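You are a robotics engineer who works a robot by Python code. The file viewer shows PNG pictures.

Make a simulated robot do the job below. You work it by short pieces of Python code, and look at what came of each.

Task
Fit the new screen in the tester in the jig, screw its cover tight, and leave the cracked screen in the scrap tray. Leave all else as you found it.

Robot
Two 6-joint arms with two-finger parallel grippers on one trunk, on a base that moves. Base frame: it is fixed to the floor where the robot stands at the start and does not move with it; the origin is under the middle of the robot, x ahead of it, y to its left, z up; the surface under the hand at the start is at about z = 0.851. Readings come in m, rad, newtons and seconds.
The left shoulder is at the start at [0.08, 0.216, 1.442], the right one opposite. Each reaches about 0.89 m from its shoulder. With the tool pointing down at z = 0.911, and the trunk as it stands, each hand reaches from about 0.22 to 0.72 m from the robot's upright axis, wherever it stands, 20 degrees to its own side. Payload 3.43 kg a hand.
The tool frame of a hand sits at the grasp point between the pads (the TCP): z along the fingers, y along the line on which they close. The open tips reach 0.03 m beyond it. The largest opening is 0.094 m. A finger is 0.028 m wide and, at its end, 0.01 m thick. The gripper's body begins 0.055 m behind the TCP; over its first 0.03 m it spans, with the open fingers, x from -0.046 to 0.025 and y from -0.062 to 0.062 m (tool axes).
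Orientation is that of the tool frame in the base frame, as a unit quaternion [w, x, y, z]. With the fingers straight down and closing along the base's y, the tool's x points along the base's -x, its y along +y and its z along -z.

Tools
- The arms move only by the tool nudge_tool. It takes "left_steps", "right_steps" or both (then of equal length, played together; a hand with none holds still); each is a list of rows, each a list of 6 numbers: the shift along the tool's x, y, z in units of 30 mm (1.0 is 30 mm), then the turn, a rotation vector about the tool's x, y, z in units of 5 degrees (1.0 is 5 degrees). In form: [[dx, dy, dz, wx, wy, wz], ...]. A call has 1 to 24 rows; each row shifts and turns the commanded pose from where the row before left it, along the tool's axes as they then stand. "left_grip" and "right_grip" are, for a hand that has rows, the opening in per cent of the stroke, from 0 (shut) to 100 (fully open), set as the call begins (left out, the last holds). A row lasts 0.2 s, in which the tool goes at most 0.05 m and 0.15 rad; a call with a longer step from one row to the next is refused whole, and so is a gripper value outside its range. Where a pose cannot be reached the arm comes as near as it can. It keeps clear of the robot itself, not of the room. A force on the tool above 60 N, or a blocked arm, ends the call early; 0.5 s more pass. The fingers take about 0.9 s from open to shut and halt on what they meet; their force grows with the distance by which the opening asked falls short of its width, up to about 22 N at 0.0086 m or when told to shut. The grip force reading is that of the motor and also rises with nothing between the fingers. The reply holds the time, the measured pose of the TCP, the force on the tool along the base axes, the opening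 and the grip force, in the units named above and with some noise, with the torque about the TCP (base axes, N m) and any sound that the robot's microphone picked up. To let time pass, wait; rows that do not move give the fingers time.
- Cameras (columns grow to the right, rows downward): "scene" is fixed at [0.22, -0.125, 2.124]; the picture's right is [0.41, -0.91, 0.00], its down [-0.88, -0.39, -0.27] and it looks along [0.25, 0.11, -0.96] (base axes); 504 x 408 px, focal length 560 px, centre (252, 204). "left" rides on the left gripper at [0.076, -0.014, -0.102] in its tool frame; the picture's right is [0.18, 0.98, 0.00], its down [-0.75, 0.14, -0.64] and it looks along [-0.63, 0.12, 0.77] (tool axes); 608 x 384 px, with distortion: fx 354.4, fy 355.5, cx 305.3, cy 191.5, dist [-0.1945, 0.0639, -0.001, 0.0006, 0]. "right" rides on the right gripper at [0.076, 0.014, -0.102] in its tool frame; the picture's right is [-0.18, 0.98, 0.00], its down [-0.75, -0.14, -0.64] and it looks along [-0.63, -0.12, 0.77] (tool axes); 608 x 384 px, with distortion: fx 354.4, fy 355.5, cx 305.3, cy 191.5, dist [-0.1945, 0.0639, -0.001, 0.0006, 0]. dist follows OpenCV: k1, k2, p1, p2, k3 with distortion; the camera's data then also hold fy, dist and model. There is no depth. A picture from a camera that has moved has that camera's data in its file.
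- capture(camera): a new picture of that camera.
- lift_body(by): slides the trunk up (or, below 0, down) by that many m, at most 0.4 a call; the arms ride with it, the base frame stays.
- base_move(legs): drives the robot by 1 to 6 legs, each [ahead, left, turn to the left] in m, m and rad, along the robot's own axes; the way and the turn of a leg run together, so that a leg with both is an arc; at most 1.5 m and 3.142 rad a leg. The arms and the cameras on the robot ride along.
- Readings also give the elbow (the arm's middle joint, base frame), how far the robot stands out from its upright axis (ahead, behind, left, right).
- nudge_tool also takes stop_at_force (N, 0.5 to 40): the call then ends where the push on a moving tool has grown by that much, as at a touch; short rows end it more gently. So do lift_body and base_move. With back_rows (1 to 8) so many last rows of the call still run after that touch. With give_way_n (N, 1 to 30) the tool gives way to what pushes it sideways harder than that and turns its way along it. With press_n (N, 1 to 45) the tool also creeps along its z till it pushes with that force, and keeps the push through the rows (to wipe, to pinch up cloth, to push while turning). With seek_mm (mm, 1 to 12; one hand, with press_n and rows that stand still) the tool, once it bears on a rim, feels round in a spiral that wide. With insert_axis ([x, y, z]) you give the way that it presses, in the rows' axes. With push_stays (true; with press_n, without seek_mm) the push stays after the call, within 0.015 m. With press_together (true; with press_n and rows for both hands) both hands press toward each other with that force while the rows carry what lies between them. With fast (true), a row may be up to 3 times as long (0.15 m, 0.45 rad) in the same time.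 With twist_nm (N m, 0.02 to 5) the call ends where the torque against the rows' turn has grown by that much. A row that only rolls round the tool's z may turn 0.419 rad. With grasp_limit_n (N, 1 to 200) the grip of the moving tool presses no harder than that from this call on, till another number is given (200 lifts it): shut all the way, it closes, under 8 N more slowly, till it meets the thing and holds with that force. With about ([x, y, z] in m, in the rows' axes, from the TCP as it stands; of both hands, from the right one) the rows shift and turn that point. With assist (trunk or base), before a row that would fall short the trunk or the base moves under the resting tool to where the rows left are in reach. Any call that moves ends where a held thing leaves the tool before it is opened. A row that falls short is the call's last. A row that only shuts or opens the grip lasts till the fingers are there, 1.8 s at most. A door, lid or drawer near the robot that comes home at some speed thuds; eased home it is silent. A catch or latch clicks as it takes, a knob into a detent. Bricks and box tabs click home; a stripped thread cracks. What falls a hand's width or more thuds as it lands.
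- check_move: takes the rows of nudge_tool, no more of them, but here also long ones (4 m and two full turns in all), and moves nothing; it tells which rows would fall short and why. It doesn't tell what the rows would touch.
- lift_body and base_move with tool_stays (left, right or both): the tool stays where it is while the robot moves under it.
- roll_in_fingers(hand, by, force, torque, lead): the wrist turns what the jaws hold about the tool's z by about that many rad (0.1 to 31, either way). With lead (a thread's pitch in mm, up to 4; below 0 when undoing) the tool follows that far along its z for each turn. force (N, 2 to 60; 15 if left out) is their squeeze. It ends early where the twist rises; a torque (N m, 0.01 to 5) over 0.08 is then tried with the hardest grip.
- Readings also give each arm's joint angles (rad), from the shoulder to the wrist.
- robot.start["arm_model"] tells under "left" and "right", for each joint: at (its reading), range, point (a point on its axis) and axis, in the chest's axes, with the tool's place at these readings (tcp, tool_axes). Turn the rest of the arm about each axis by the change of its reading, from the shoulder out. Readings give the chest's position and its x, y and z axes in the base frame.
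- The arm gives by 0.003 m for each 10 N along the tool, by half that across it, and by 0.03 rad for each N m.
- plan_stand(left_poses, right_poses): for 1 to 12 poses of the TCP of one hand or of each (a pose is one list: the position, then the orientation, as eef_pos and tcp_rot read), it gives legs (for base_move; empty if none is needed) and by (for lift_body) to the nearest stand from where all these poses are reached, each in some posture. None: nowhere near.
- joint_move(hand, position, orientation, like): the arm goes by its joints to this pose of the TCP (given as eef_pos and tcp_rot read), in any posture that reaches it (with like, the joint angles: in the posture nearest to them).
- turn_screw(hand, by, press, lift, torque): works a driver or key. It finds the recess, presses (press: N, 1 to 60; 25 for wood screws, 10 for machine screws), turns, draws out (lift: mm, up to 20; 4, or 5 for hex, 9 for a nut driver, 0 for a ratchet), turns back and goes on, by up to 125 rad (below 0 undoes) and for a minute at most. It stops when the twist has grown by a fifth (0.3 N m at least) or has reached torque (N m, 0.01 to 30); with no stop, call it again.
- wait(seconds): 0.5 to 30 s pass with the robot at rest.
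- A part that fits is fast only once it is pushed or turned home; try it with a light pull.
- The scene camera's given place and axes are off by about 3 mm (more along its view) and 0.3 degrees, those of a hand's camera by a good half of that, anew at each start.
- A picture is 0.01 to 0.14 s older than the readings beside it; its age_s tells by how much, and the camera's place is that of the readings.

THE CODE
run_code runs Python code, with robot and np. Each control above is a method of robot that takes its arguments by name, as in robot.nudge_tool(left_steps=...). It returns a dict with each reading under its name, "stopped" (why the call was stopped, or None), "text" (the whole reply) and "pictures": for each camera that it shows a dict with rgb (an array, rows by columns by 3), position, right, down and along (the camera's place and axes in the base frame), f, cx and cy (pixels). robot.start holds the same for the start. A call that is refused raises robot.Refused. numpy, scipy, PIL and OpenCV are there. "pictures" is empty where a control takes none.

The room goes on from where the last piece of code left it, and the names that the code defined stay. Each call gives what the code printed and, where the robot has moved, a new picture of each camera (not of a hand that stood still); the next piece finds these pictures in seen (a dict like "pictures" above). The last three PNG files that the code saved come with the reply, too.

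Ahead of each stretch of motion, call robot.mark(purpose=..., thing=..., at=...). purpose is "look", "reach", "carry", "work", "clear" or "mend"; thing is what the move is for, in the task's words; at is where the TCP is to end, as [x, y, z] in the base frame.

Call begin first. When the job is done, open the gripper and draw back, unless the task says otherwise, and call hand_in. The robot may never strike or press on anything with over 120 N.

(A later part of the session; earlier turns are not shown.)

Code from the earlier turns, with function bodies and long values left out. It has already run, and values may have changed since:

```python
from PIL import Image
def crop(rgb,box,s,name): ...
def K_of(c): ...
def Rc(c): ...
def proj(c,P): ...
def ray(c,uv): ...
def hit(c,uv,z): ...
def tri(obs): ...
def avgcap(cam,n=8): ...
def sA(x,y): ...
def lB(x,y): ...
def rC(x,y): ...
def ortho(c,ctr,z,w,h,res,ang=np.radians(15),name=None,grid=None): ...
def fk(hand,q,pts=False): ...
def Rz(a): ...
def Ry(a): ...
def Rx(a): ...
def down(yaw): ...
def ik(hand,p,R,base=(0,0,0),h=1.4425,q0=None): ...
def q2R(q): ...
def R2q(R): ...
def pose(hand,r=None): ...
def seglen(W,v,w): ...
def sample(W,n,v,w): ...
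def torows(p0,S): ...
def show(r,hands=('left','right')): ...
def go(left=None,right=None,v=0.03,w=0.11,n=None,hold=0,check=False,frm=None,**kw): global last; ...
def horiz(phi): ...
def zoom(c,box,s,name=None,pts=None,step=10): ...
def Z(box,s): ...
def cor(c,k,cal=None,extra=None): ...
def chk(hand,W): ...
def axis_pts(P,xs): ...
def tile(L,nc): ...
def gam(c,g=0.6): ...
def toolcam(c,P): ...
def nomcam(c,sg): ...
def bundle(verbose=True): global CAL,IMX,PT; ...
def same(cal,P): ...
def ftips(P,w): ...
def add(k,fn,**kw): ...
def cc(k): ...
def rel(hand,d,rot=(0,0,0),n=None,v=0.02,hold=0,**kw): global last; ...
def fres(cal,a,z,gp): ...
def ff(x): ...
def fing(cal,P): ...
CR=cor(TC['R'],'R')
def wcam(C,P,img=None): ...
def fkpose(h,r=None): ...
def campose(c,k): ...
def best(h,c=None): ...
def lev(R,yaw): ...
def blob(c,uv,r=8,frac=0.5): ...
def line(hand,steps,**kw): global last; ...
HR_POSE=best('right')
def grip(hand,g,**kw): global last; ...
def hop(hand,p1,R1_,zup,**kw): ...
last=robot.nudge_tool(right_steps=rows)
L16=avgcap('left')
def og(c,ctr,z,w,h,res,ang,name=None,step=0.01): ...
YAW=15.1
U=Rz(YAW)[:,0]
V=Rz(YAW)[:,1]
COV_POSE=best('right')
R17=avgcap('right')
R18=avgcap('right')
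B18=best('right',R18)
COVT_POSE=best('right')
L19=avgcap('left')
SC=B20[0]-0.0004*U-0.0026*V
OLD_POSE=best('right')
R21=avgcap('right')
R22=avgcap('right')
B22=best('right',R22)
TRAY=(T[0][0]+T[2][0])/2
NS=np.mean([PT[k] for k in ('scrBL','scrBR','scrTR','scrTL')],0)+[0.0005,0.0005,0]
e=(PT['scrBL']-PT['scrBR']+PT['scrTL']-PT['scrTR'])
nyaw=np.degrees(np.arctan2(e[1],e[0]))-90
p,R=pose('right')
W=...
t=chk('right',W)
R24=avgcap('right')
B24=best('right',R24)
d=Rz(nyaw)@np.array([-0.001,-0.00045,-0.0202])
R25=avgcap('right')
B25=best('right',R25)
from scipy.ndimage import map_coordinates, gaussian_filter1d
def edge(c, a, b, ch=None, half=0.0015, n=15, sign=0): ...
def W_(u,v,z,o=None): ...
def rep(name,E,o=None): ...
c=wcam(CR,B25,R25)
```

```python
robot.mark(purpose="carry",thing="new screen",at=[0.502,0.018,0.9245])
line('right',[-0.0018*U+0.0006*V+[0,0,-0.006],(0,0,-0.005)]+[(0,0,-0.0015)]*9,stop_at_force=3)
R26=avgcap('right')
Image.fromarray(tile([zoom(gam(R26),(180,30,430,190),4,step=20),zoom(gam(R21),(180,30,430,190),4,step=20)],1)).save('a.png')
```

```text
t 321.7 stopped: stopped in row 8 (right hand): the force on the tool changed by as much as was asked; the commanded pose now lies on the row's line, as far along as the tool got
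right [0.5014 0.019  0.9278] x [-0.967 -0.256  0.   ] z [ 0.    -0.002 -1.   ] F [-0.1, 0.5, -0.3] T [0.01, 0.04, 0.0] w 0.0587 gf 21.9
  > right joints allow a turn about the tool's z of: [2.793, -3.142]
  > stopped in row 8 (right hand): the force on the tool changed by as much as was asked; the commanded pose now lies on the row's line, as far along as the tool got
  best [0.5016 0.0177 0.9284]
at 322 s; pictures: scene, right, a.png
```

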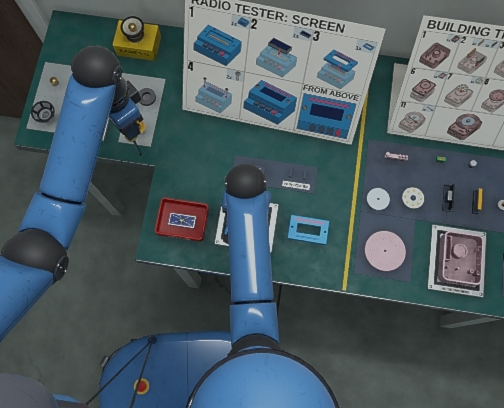

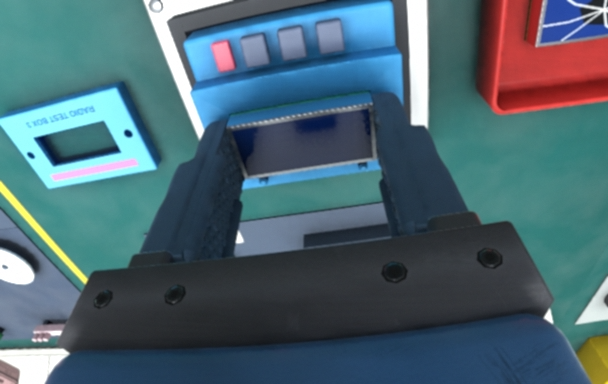

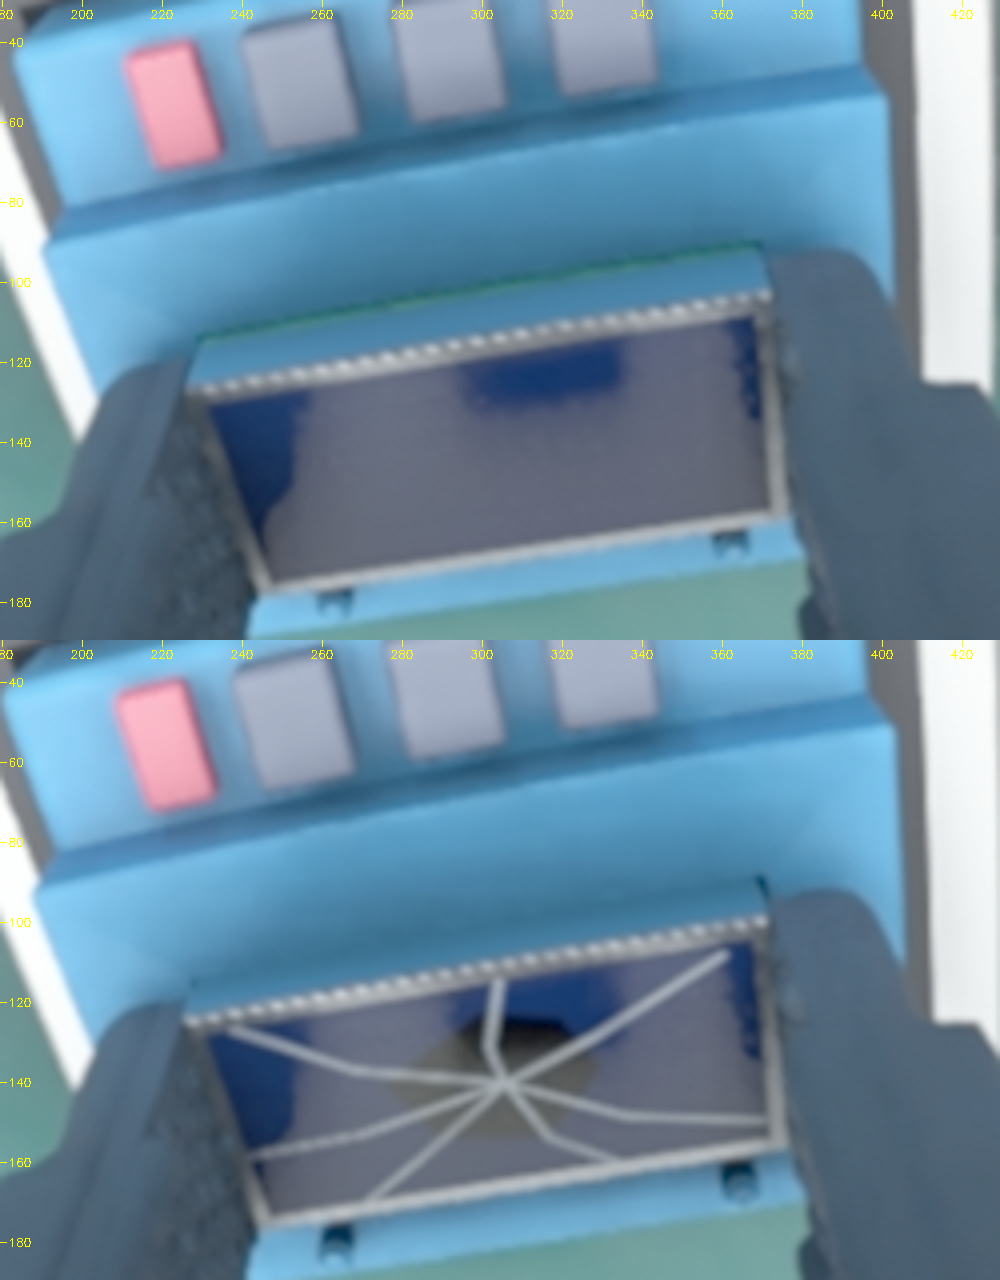

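```python
B26=best('right',R26)
for nm,B,I in (('new',B26,R26),('hover',B25,R25),('old',OLD_POSE,R21)):
    c=wcam(CR,B,I);print('==',nm,'tcp u,v',(B[0]-SC)@U*1e3,(B[0]-SC)@V*1e3,B[0][2]);zb=0.8943
    rep('body near',edge(c,W_(-.0285,-.04,zb),W_(-.0285,.04,zb),half=.0015,sign=-1))
    rep('body far',edge(c,W_(.0268,-.018,zb),W_(.0268,.018,zb),half=.0015,ch=(0,-1,1)))
    rep('body R',edge(c,W_(-.026,-.044,zb),W_(-.012,-.044,zb),n=5,half=.002,ch=(-1,0,1)))
    rep('body L',edge(c,W_(-.026,.044,zb),W_(-.012,.044,zb),n=5,half=.002,ch=(-1,0,1)))
    zt=B[0][2]-0.0233
    rep('scr far',edge(c,W_(.0125,-.026,zt,B[0]),W_(.0125,.026,zt,B[0]),half=.0015,sign=-1))
    rep('scr near inner',edge(c,W_(-.0115,-.026,zt,B[0]),W_(-.0115,.026,zt,B[0]),half=.0015,sign=1))
    rep('scr R inner',edge(c,W_(-.009,-.028,zt,B[0]),W_(.006,-.028,zt,B[0]),n=5,half=.0013,sign=-1))
    rep('scr L inner',edge(c,W_(-.009,.028,zt,B[0]),W_(.006,.028,zt,B[0]),n=5,half=.0013,sign=1))
c=wcam(CR,B26,gam(R26))
Image.fromarray(np.vstack([og(c,SC-0.012*U,0.8943,0.07,0.015,0.00005,YAW,step=0.005),og(wcam(CR,B25,gam(R25)),SC-0.012*U,0.8943,0.07,0.015,0.00005,YAW,step=0.005),og(wcam(CR,OLD_POSE,gam(R21)),SC-0.012*U,0.8943,0.07,0.015,0.00005,YAW,step=0.005)])).save('a.png')
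```

```text
== new tcp u,v -1.306934289880356 0.4033442230947779 0.9283069665668611
body near u=-29.06 yaw=14.88 sd=0.11
body far u=26.26 yaw=14.95 sd=0.02
body R v=-43.55 sd=0.06
body L v=44.39 sd=0.03
scr far u=11.02 yaw=14.88 sd=0.02
scr near inner u=-12.80 yaw=14.22 sd=0.19
scr R inner v=-27.82 sd=0.01
scr L inner v=28.24 sd=0.05
== hover tcp u,v 0.8618645802647011 0.19420651191856886 0.94527530695529
body near u=-28.66 yaw=14.84 sd=0.08
body far u=26.66 yaw=13.43 sd=0.51
body R v=-43.22 sd=0.03
body L v=45.07 sd=0.02
scr far u=13.25 yaw=14.84 sd=0.02
scr near inner u=-10.60 yaw=14.21 sd=0.21
scr R inner v=-28.03 sd=0.02
scr L inner v=28.04 sd=0.05
== old tcp u,v 0.42763617125951436 -0.5479752099787205 0.9252932007661911
body near u=-28.82 yaw=14.88 sd=0.09
body far u=26.44 yaw=14.96 sd=0.02
body R v=-43.77 sd=0.05
body L v=44.22 sd=0.03
scr far u=11.72 yaw=14.94 sd=0.01
scr near inner u=-11.97 yaw=15.57 sd=0.54
scr R inner v=-28.34 sd=0.05
scr L inner v=27.44 sd=0.07
at 322 s; pictures: a.png
```

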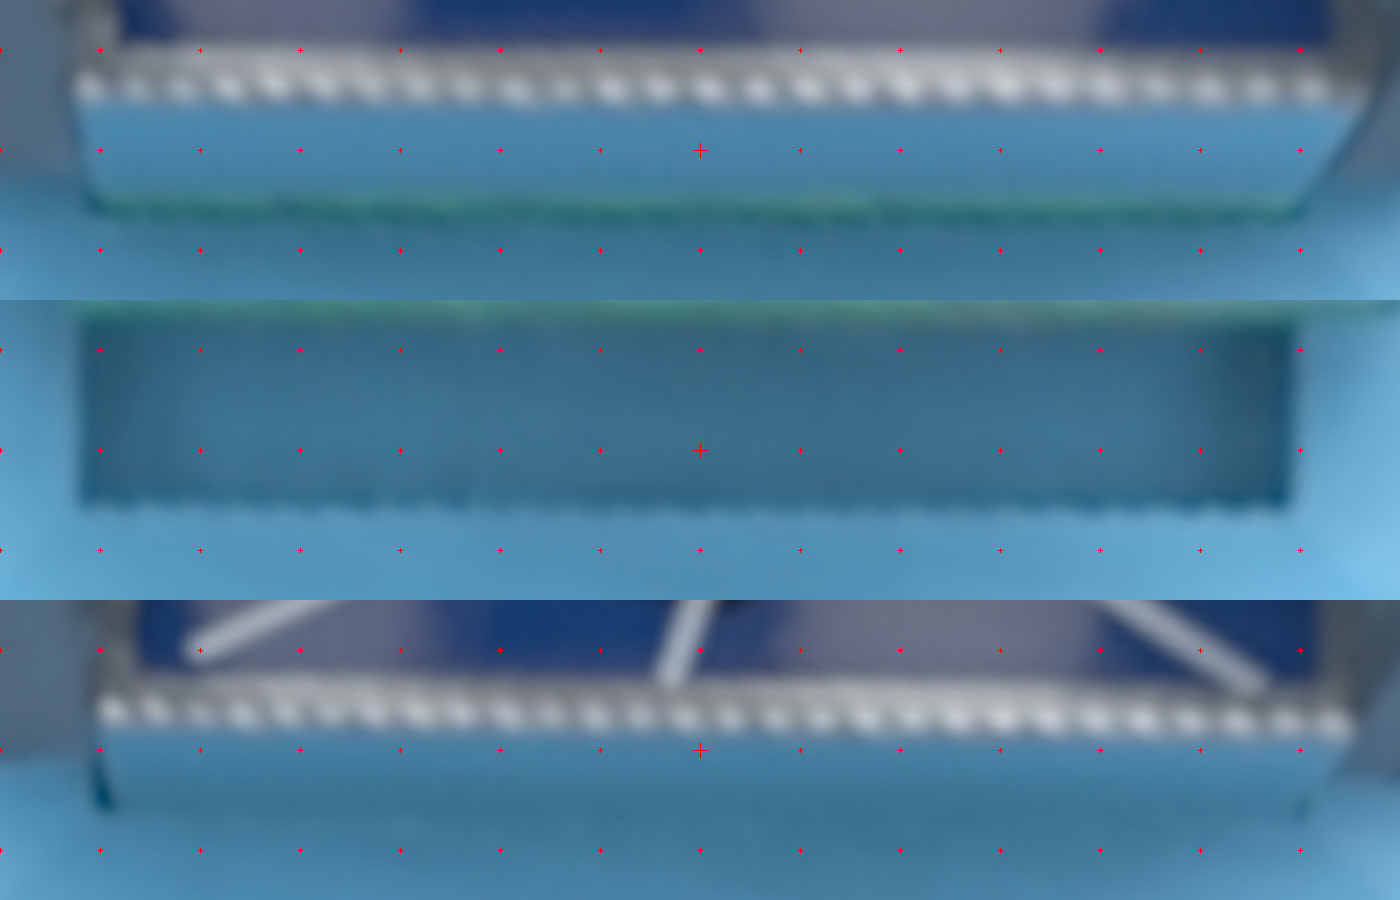

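```python
robot.mark(purpose="work",thing="new screen",at=[0.502,0.018,0.9245])
last=robot.nudge_tool(right_steps=[[0]*6]*6,press_n=14,seek_mm=1.5);show(last,('right',));print(best('right')[0])
R27=avgcap('right');B27=best('right',R27)
Image.fromarray(tile([zoom(gam(R27),(180,30,430,190),4,step=20),zoom(gam(R21),(180,30,430,190),4,step=20)],1)).save('a.png')
```

```text
t 338.9 stopped: None
right [0.5011 0.0183 0.925 ] x [-0.963 -0.269 -0.004] z [ 0.004  0.003 -1.   ] F [2.3, 2.0, 8.6] T [-0.22, 0.01, 0.06] w 0.0587 gf 22.0
  > right joints allow a turn about the tool's z of: [2.793, -3.142]
  > the right tool went since the first touch: [-0.0001, -0.0005, 0.0]
[0.5018 0.0176 0.9252]
at 339 s; pictures: scene, right, a.png
```

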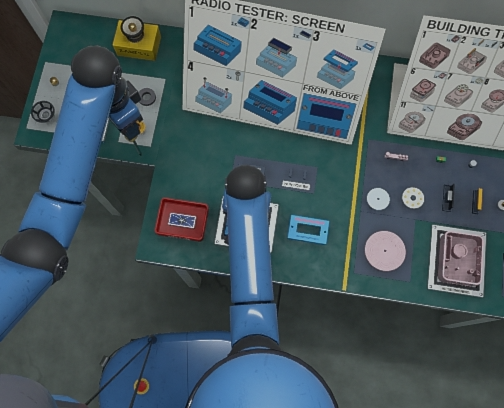

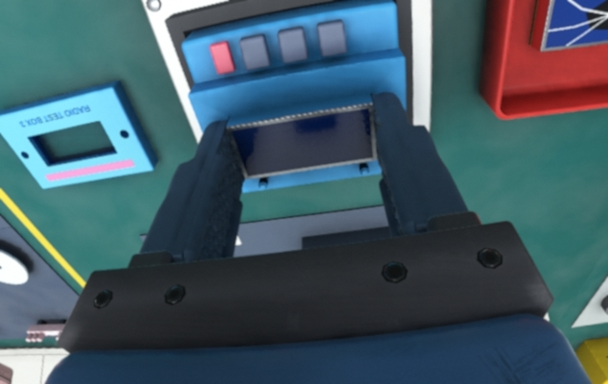

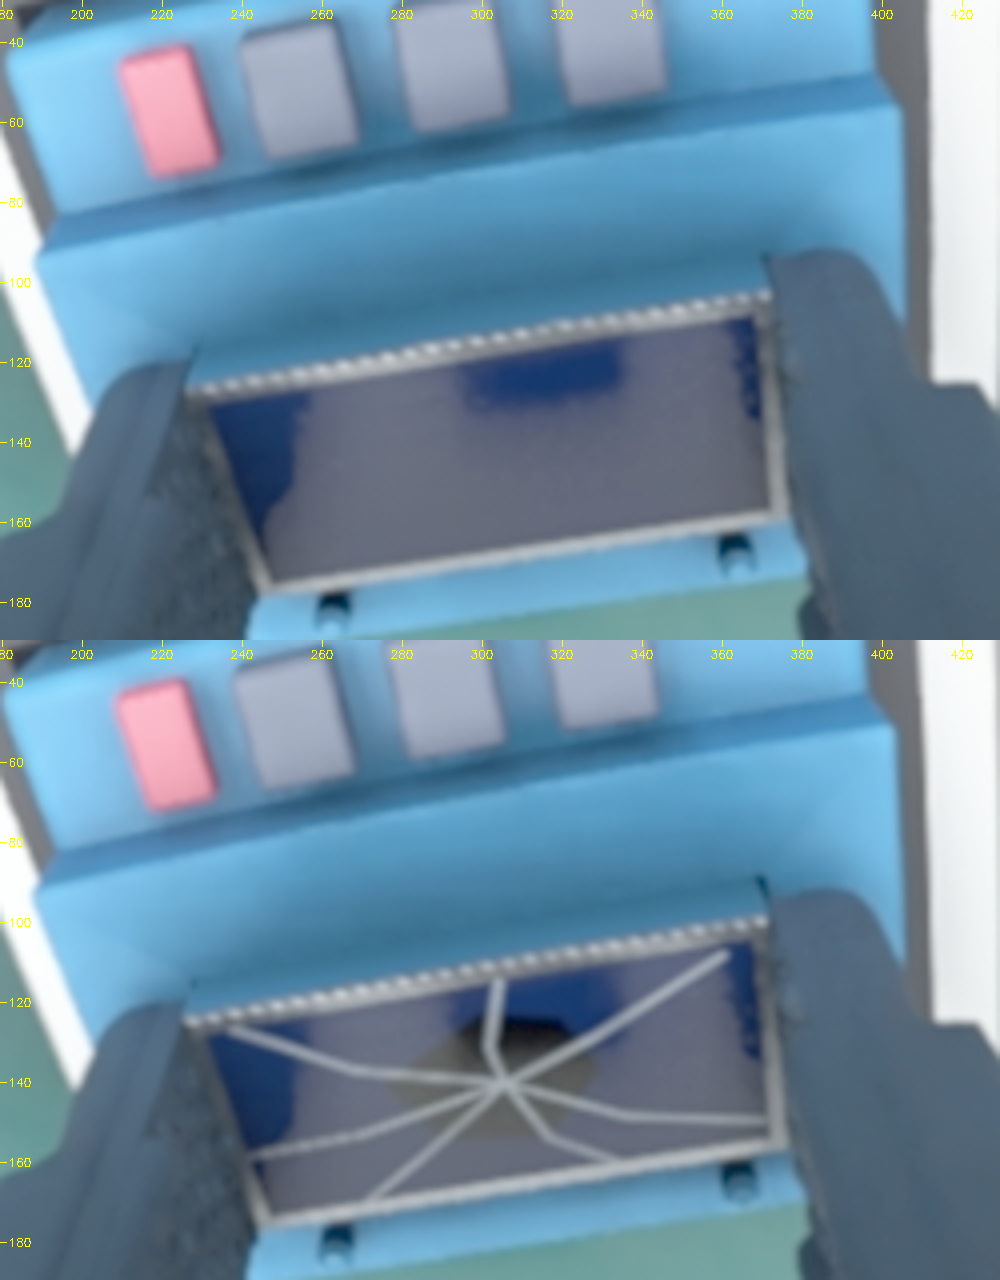

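```python
last=robot.nudge_tool(right_steps=[[0]*6]*5,press_n=16);show(last,('right',));print(best('right')[0])
R28=avgcap('right');B28=best('right',R28)
for nm,B,I in (('seek',B27,R27),('press',B27,R28),('old',B27,R21)):
    c=wcam(CR,B,I);print('==',nm);zb=0.8943
    a=rep('body R',edge(c,W_(-.026,-.044,zb),W_(-.012,-.044,zb),n=5,half=.002,ch=(-1,0,1)))
    b=rep('body L',edge(c,W_(-.026,.044,zb),W_(-.016,.044,zb),n=5,half=.002,ch=(-1,0,1)))
    zt=B[0][2]-0.0233
    a2=rep('scr R inner',edge(c,W_(-.009,-.028,zt,B[0]),W_(.006,-.028,zt,B[0]),n=5,half=.0013,sign=-1))
    b2=rep('scr L inner',edge(c,W_(-.009,.028,zt,B[0]),W_(.006,.028,zt,B[0]),n=5,half=.0013,sign=1))
    print(b-a,b2-a2,(b2-a2)/(b-a))
```

```text
t 340.0 stopped: None
right [0.5011 0.0182 0.9249] x [-0.962 -0.271 -0.004] z [ 0.004  0.001 -1.   ] F [0.4, 1.5, 15.3] T [-0.05, 0.16, 0.29] w 0.0587 gf 22.2
  > right joints allow a turn about the tool's z of: [2.793, -3.142]
[0.5014 0.0176 0.9232]
== seek
body R v=-43.36 sd=0.02
body L v=44.90 sd=0.01
scr R inner v=-27.67 sd=0.06
scr L inner v=28.36 sd=0.06
0.08826032044106655 0.05602907853112042 0.6348161693853392
== press
body R v=-43.37 sd=0.03
body L v=44.91 sd=0.02
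scr R inner v=-27.66 sd=0.06
scr L inner v=28.38 sd=0.08
0.08827472074258563 0.0560483791884341 0.6349312545759791
== old
body R v=-43.21 sd=0.06
body L v=44.47 sd=0.09
scr R inner v=-27.50 sd=0.09
scr L inner v=28.33 sd=0.11
0.08768346857762811 0.055834358022138264 0.6367717761154359
at 340 s; pictures: scene
```

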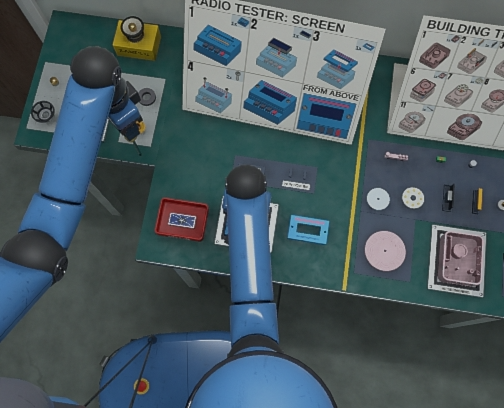

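```python
robot.mark(purpose="clear",thing="new screen",at=[0.502,0.018,0.95])
grip('right',76)
line('right',[(0,0,0.006),(0,0,0.014)])
robot.mark(purpose="reach",thing="cover",at=list(COVT_POSE[0]))
p,R=pose('right');q=COVT_POSE[0]
W=[(p-0.02*V+[0,0,0.006],down(YAW)),(np.r_[(q+0.015*V)[:2],0.945],down(YAW)),(np.r_[q[:2],0.925],down(14.85)),(np.r_[q[:2],0.904],down(14.85))]
t=chk('right',W);assert t.startswith('every'),t
go(right=W,v=0.025,right_grip=100)
R29=avgcap('right');B29=best('right',R29);L29=avgcap('left')
c=wcam(CR,B29,R29);og(c,B29[0],0.8603,0.12,0.09,0.0001,YAW,'a.png');print(B29[0])
Image.fromarray(tile([zoom(gam(L29,0.8),(0,30,90,130),7),zoom(gam(L19,0.8),(0,30,90,130),7)],2)).save('b.png')
```

```text
t 341.7 stopped: None
right [0.5036 0.018  0.9234] x [-0.963 -0.269 -0.002] z [ 0.002  0.    -1.   ] F [-0.6, 0.7, -0.3] T [0.0, -0.03, 0.0] w 0.0711 gf 0.0
  > right joints allow a turn about the tool's z of: [2.793, -3.142]
t 342.5 stopped: None
right [0.4997 0.0147 0.9379] x [-0.965 -0.262 -0.002] z [ 0.002  0.    -1.   ] F [-0.2, -1.0, -0.1] T [0.03, -0.04, 0.02] w 0.0711 gf 0.1
  > right joints allow a turn about the tool's z of: [2.793, -3.142]
  best [0.4995 0.0149 0.9373]
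t 344.8 stopped: None
right [ 0.5396 -0.118   0.9032] x [-0.968 -0.252 -0.   ] z [-0.     0.002 -1.   ] F [-0.4, -0.3, -0.3] T [-0.01, 0.03, -0.01] w 0.0939 gf 0.0
  > right joints allow a turn about the tool's z of: [3.142, -2.793]
  err right [ 0.3  0.9 -0.8] [ 0.11  0.01 -0.26]
[ 0.5394 -0.1178  0.9032]
at 345 s; pictures: scene, right, a.png, b.png
```

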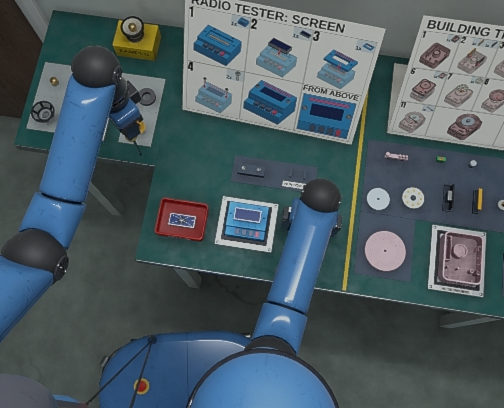

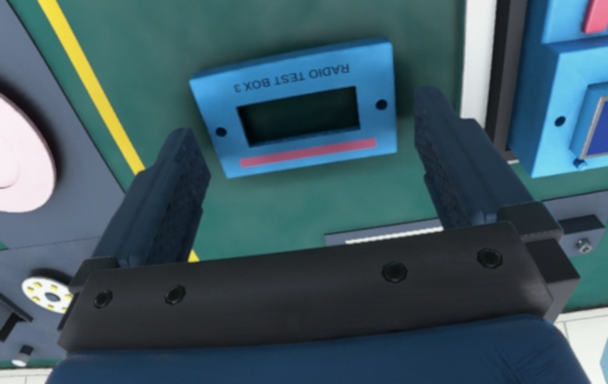

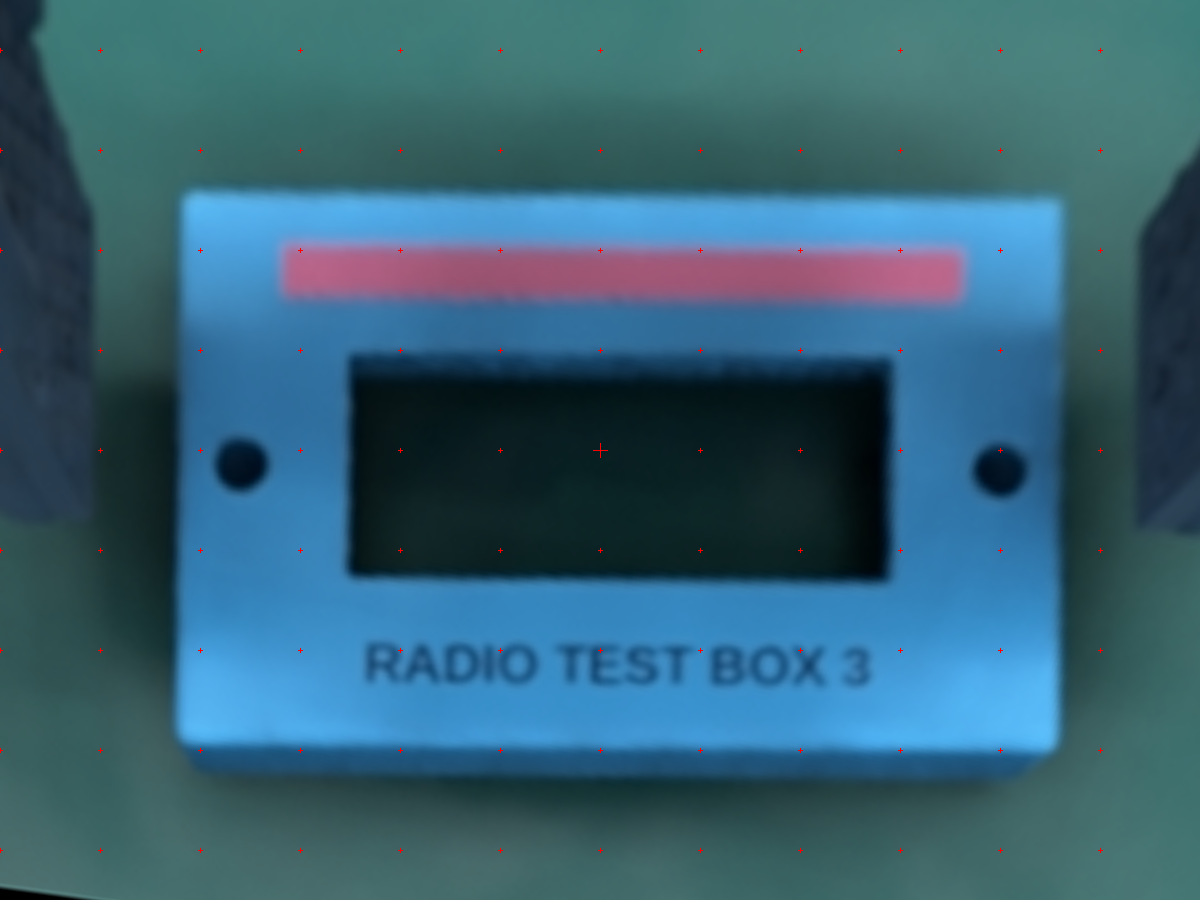

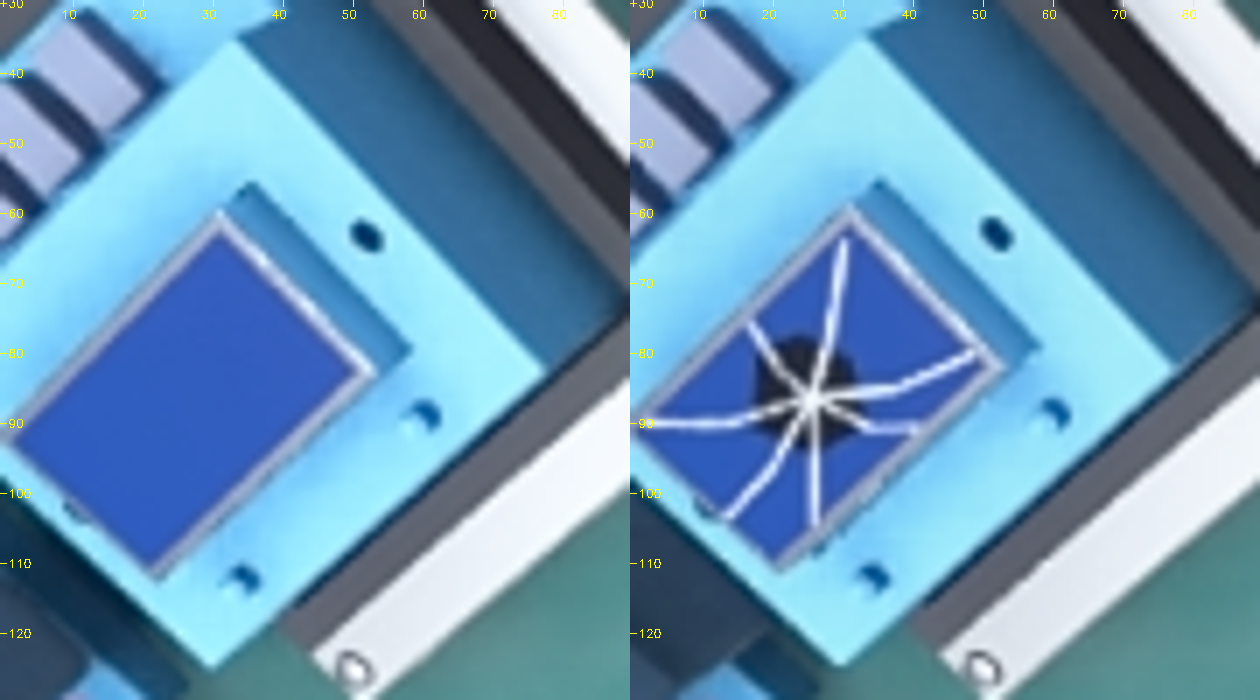

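```python
d=-0.0016*U-0.00205*V
line('right',[d+[0,0,-0.007],(0,0,-0.005),(0,0,-0.005),(0,0,-0.003)],stop_at_force=4)
assert last['stopped'] is None
grip('right',0)
assert 0.085<last['right_gripper_width']<0.0895
robot.mark(purpose="carry",thing="cover",at=list(COV_POSE[0]))
line('right',[(0,0,0.005),(0,0,0.014),(0,0,0.018)])
hop('right',[0.502,0.018,0.940],down(14.95),0.952,v=0.022)
R30=avgcap('right');B30=best('right',R30)
def covmeas(nm,B,I):
    c=wcam(CR,B,I);print('==',nm,'tcp u,v',(B[0]-SC)@U*1e3,(B[0]-SC)@V*1e3,B[0][2]);zb=0.8943
    rep('body near',edge(c,W_(-.0285,-.04,zb),W_(-.0285,.04,zb),half=.0015,sign=-1))
    rep('body R',edge(c,W_(-.027,-.044,zb),W_(-.025,-.044,zb),n=3,half=.002,ch=(-1,0,1)))
    rep('body L',edge(c,W_(-.027,.044,zb),W_(-.025,.044,zb),n=3,half=.002,ch=(-1,0,1)))
    b1=blob(I,(395,129),10)[0];b2=blob(I,(217,157),10)[0]
    z=B[0][2]-0.023;h1,h2=hit(c,b1,z),hit(c,b2,z);k=0.076/np.linalg.norm(h1-h2);h1,h2=[c['position']+(h-c['position'])*k for h in (h1,h2)]
    m=(h1+h2)/2;e=h1-h2;print('cover',b1,b2,'u,v',(m-SC)@U*1e3,(m-SC)@V*1e3,'z',m[2],'yaw',np.degrees(np.arctan2(e[1],e[0]))-90)
covmeas('now',B30,R30);covmeas('lifted',B18,R18);covmeas('seated',COV_POSE,R17)
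zoom(gam(R30),(170,20,430,215),5,'a.png',step=20);
```

```text
t 346.1 stopped: None
right [ 0.5377 -0.12    0.8824] x [-0.968 -0.252 -0.   ] z [-0.     0.002 -1.   ] F [-0.5, 0.2, 0.1] T [0.03, 0.0, -0.01] w 0.0939 gf 0.1
  > right joints allow a turn about the tool's z of: [3.142, -2.793]
  best [ 0.5387 -0.1201  0.8827]
t 347.4 stopped: None
right [ 0.5376 -0.1201  0.8827] x [-0.968 -0.252 -0.   ] z [-0.     0.002 -1.   ] F [-0.4, -0.3, 1.8] T [0.04, 0.02, 0.06] w 0.0882 gf 21.9
  > right joints allow a turn about the tool's z of: [3.142, -2.793]
t 348.4 stopped: None
right [ 0.5377 -0.1207  0.919 ] x [-0.968 -0.252 -0.   ] z [-0.     0.002 -1.   ] F [0.6, 0.5, -0.3] T [0.0, -0.03, 0.04] w 0.0882 gf 21.6
  > right joints allow a turn about the tool's z of: [3.142, -2.793]
  best [ 0.5378 -0.1209  0.9192]
t 350.9 stopped: None
right [0.502  0.0191 0.9408] x [-0.965 -0.262  0.002] z [-0.002 -0.002 -1.   ] F [-0.9, 0.1, -0.5] T [-0.03, 0.01, -0.01] w 0.0882 gf 21.5
  > right joints allow a turn about the tool's z of: [2.793, -3.142]
  err right [0.1 0.9 1. ] [-0.13  0.1   0.22]
  best [0.5025 0.019  0.9407]
== now tcp u,v -0.23296579454116662 1.5060938032435849 0.9406929078837318
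body near u=-28.97 yaw=15.10 sd=0.10
body R v=-43.37 sd=0.02
body L v=44.55 sd=0.01
cover [396.2722 130.3359] [215.1468 159.8472] u,v -1.5113773489161215 1.3550737662019927 z 0.9210342282709126 yaw 15.373738237011125
== lifted tcp u,v 0.4379313684255098 0.19675531892044656 0.9482228366716831
body near u=-28.70 yaw=15.02 sd=0.12
body R v=-43.23 sd=0.02
body L v=44.86 sd=0.02
cover [396.3055 130.0739] [214.5541 158.6356] u,v -1.2392288016475637 0.04180434664091852 z 0.9286530160240183 yaw 15.245224915645707
== seated tcp u,v -0.04597476333154408 0.9446900591779575 0.9272431871700556
code47:12: RuntimeWarning: invalid value encountered in scalar divide
  out.append(a+(b-a)*k+nn*(w@s/w.sum()))
body near v=nan sd=nan
body R v=-44.45 sd=0.73
body L v=45.45 sd=0.09
cover [396.3939 130.0178] [214.6325 158.7073] u,v -1.7604287534974166 0.7494664808856464 z 0.907737684536198 yaw 15.350726434238453
at 351 s; pictures: scene, right, a.png
```

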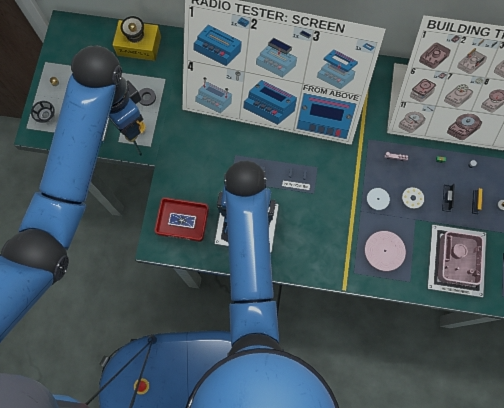

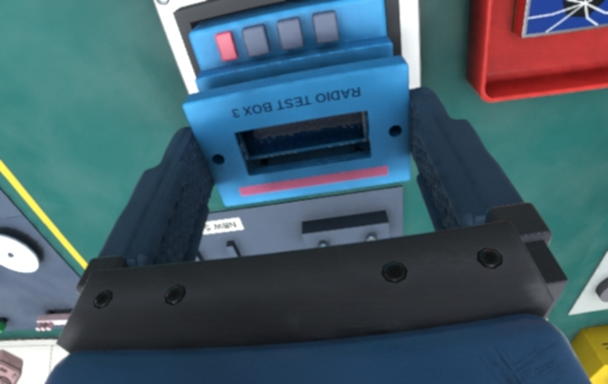

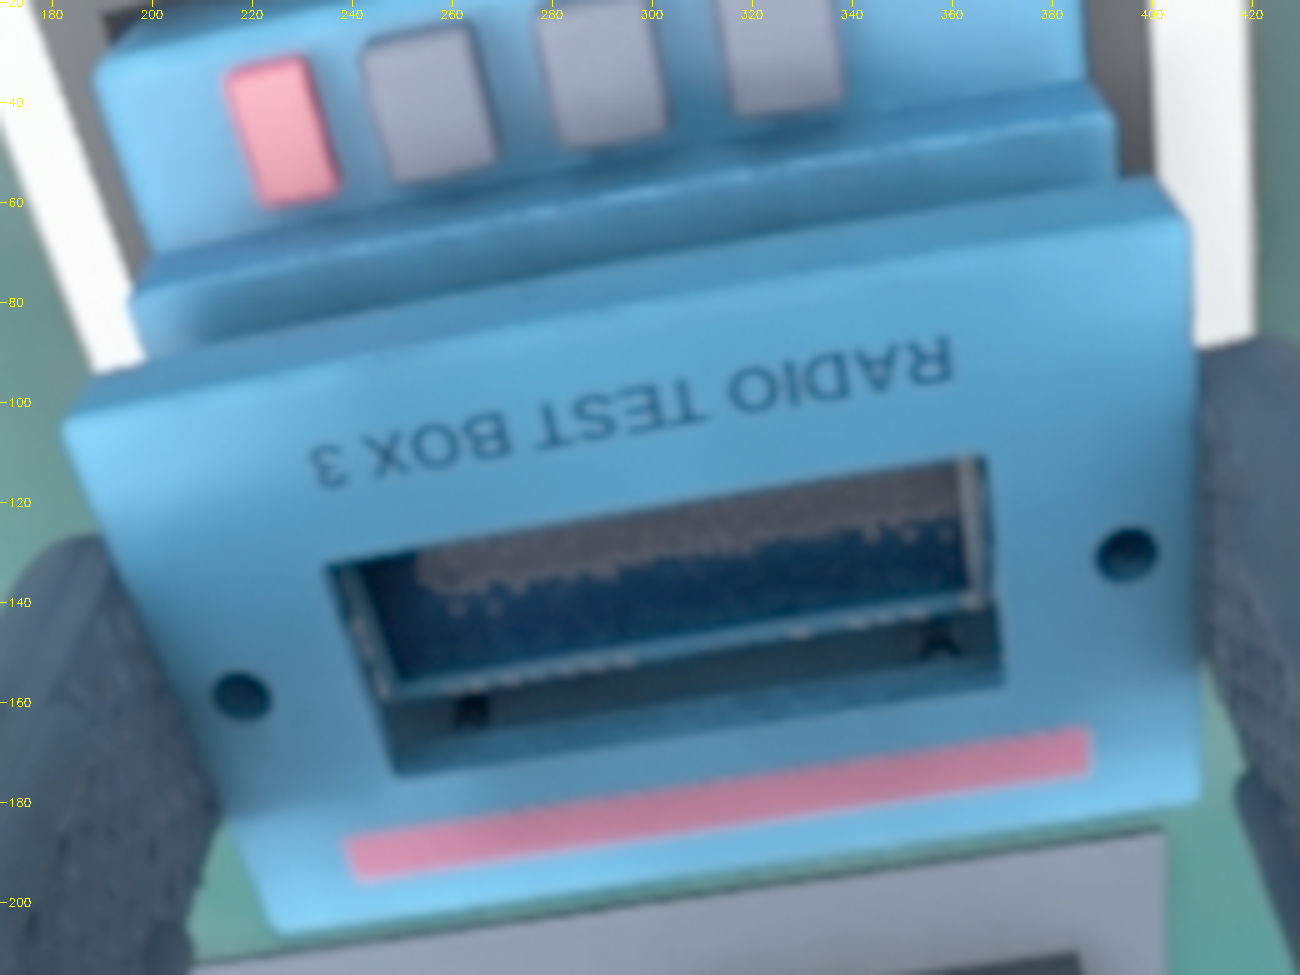

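```python
c=wcam(CR,B30,R30);z=B30[0][2]-0.023
h1,h2=hit(c,(394.9,130.5),z),hit(c,(217.9,158.7),z);print(np.linalg.norm(h1-h2));k=0.076/np.linalg.norm(h1-h2);h1,h2=[c['position']+(h-c['position'])*k for h in (h1,h2)]
m=(h1+h2)/2;e=h1-h2;print((m-SC)@U*1e3,(m-SC)@V*1e3,m[2],np.degrees(np.arctan2(e[1],e[0]))-90)
d=W_(-0.0007,0.0006,m[2])-m;print(d);assert np.linalg.norm(d)<0.0025
line('right',[d+[0,0,-0.003]]+[(0,0,-0.0015)]*9,stop_at_force=5)
R31=avgcap('right');L31=avgcap('left');B31=best('right',R31)
Image.fromarray(tile([zoom(gam(R31),(170,20,430,215),4,step=20),zoom(gam(R17),(170,20,430,215),4,step=20)],1)).save('a.png')
Image.fromarray(tile([zoom(gam(L31,0.8),(0,20,90,130),7),zoom(gam(L16,0.8),(0,20,90,130),7)],2)).save('b.png')
```

```text
0.07609255260807697
0.2851963698761073 1.3727870586668987 0.9178460016266564 15.138541980932757
[-0.0007 -0.001   0.    ]
t 353.6 stopped: stopped in row 10 (right hand): the force on the tool changed by as much as was asked; the commanded pose now lies on the row's line, as far along as the tool got
right [0.5016 0.0178 0.9274] x [-0.965 -0.262 -0.   ] z [ 0.  0. -1.] F [0.5, -0.1, 1.3] T [0.08, -0.02, -0.01] w 0.0882 gf 22.3
  > right joints allow a turn about the tool's z of: [2.793, -3.142]
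  > stopped in row 10 (right hand): the force on the tool changed by as much as was asked; the commanded pose now lies on the row's line, as far along as the tool got
  best [0.5022 0.0176 0.9271]
at 354 s; pictures: scene, right, a.png, b.png
```

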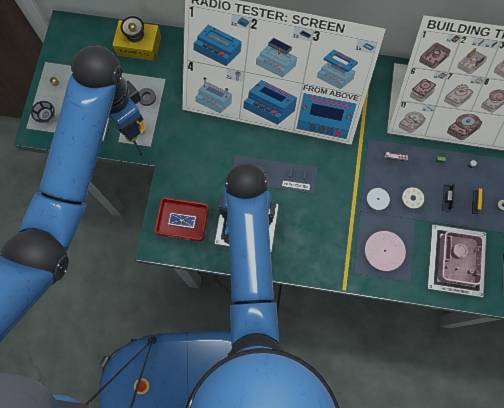

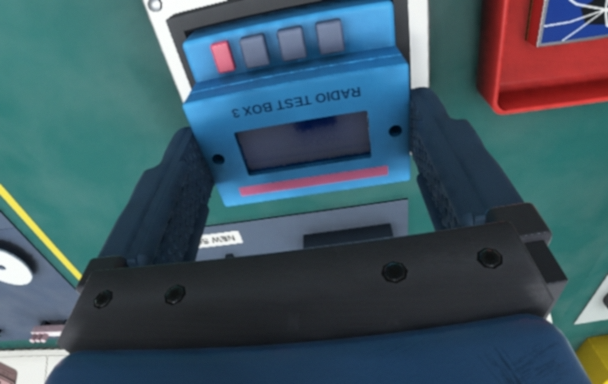

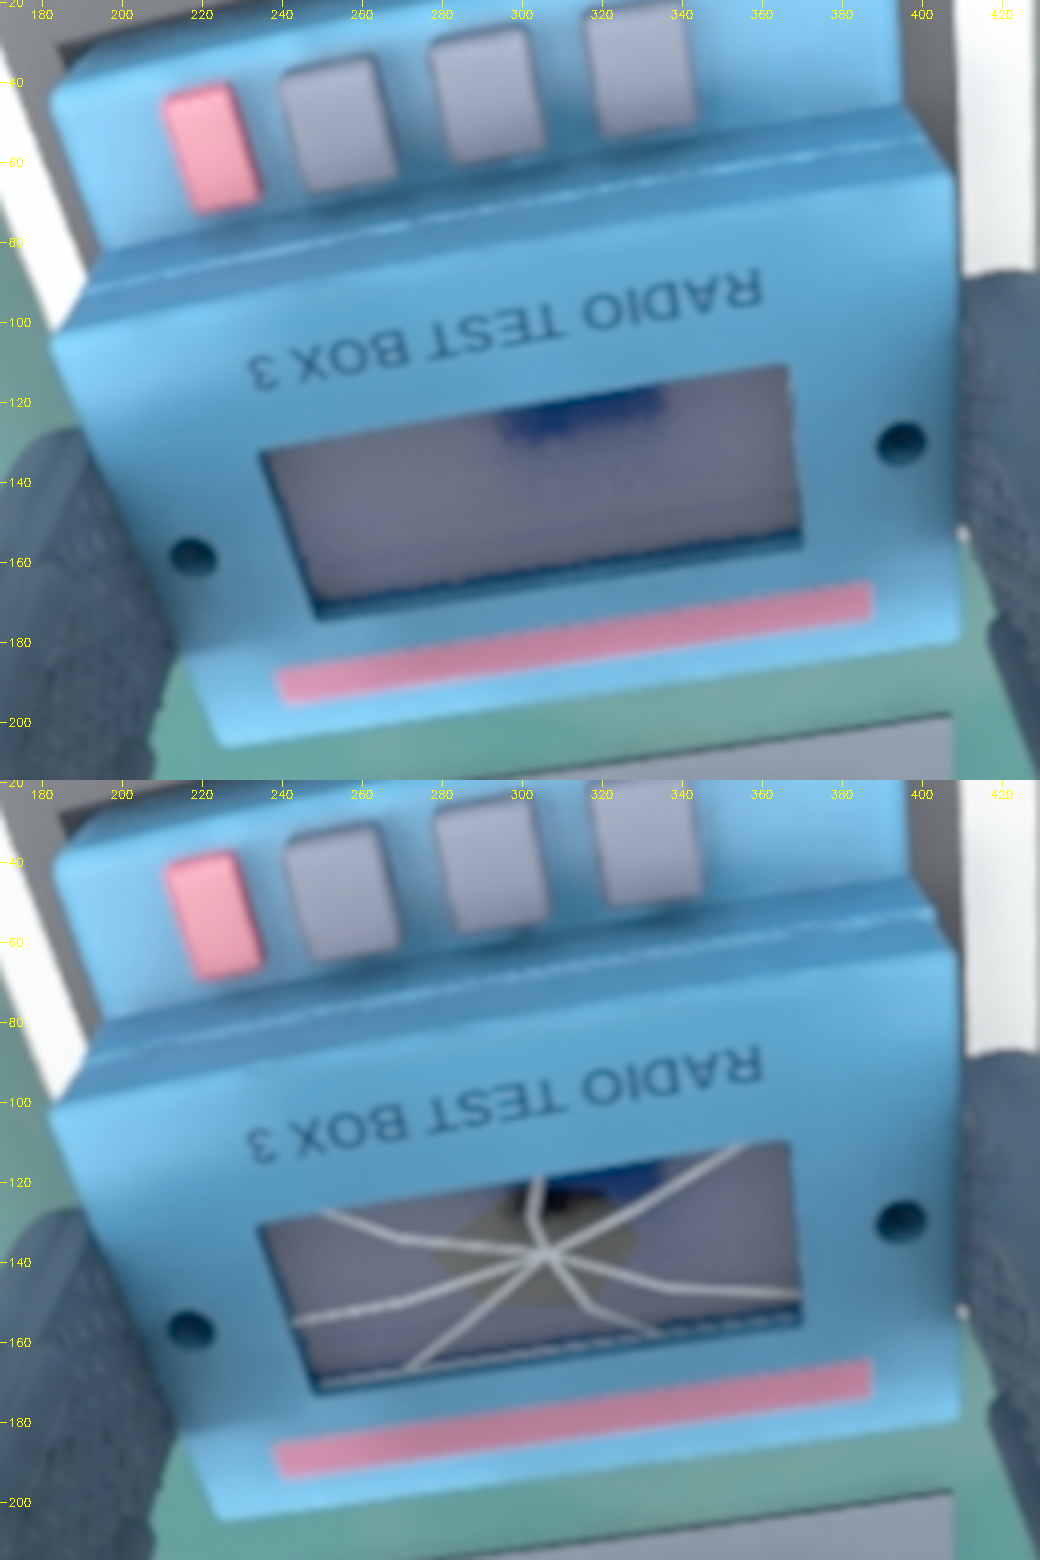

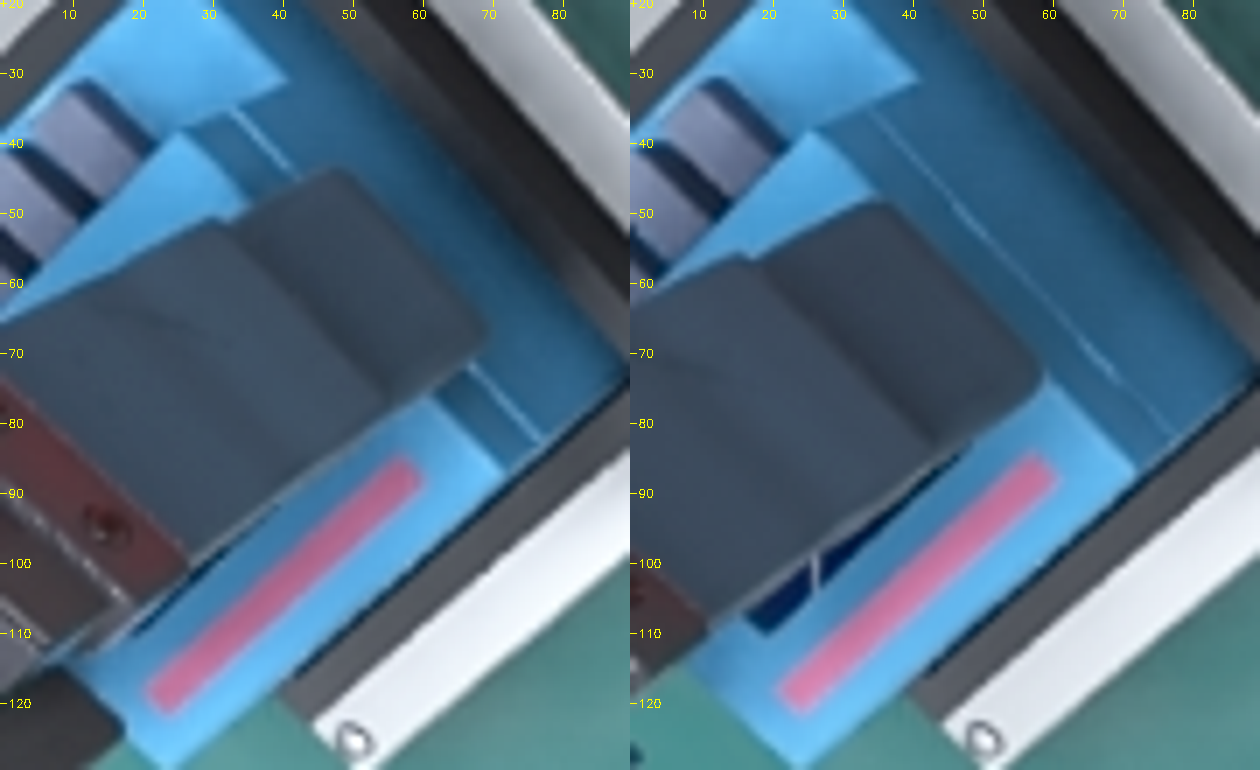

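```python
robot.mark(purpose="clear",thing="cover",at=[0.502,0.018,0.95])
grip('right',100)
line('right',[(0,0,0.006),(0,0,0.012)])
q=HR_POSE[0]
robot.mark(purpose="reach",thing="right cover screw",at=list(q))
R32=avgcap('right');B32=best('right',R32)
p,R=pose('right')
W=[(p+0.02*U+[0,0,0.004],down(YAW)),(np.r_[(q-0.015*U)[:2],0.942],down(YAW)),(np.r_[q[:2]-[0.0005,0.0005],0.915],down(YAW))]
t=chk('right',W);assert t.startswith('every'),t
go(right=W,v=0.022,right_grip=22)
R33=avgcap('right');B33=best('right',R33);L33=avgcap('left');print(B33[0])
Image.fromarray(tile([zoom(R33,(260,80,400,160),8),zoom(gam(L33,0.8),(0,20,160,175),5)],1)).save('a.png')
```

```text
t 354.3 stopped: None
right [0.5008 0.0169 0.9279] x [-0.966 -0.26   0.003] z [-0.004  0.003 -1.   ] F [1.1, 0.4, 0.6] T [0.02, -0.01, -0.02] w 0.0941 gf 0.0
  > right joints allow a turn about the tool's z of: [2.793, -3.142]
t 355.1 stopped: None
right [0.5008 0.0166 0.9445] x [-0.966 -0.26   0.002] z [-0.002  0.002 -1.   ] F [0.6, -0.2, -0.2] T [-0.01, 0.02, 0.01] w 0.0941 gf 0.1
  > right joints allow a turn about the tool's z of: [2.793, -3.142]
  best [0.5006 0.0166 0.9446]
t 357.2 stopped: None
right [0.6196 0.0436 0.9171] x [-0.965 -0.262  0.001] z [ 0.001 -0.006 -1.   ] F [-0.4, -0.3, -0.6] T [0.03, 0.01, 0.0] w 0.0207 gf 0.1
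  > right joints allow a turn about the tool's z of: [2.793, -3.142]
  err right [-0.6  1.4  2.1] [-0.34 -0.05  0.07]
[0.62   0.0433 0.9163]
at 357 s; pictures: scene, right, a.png
```

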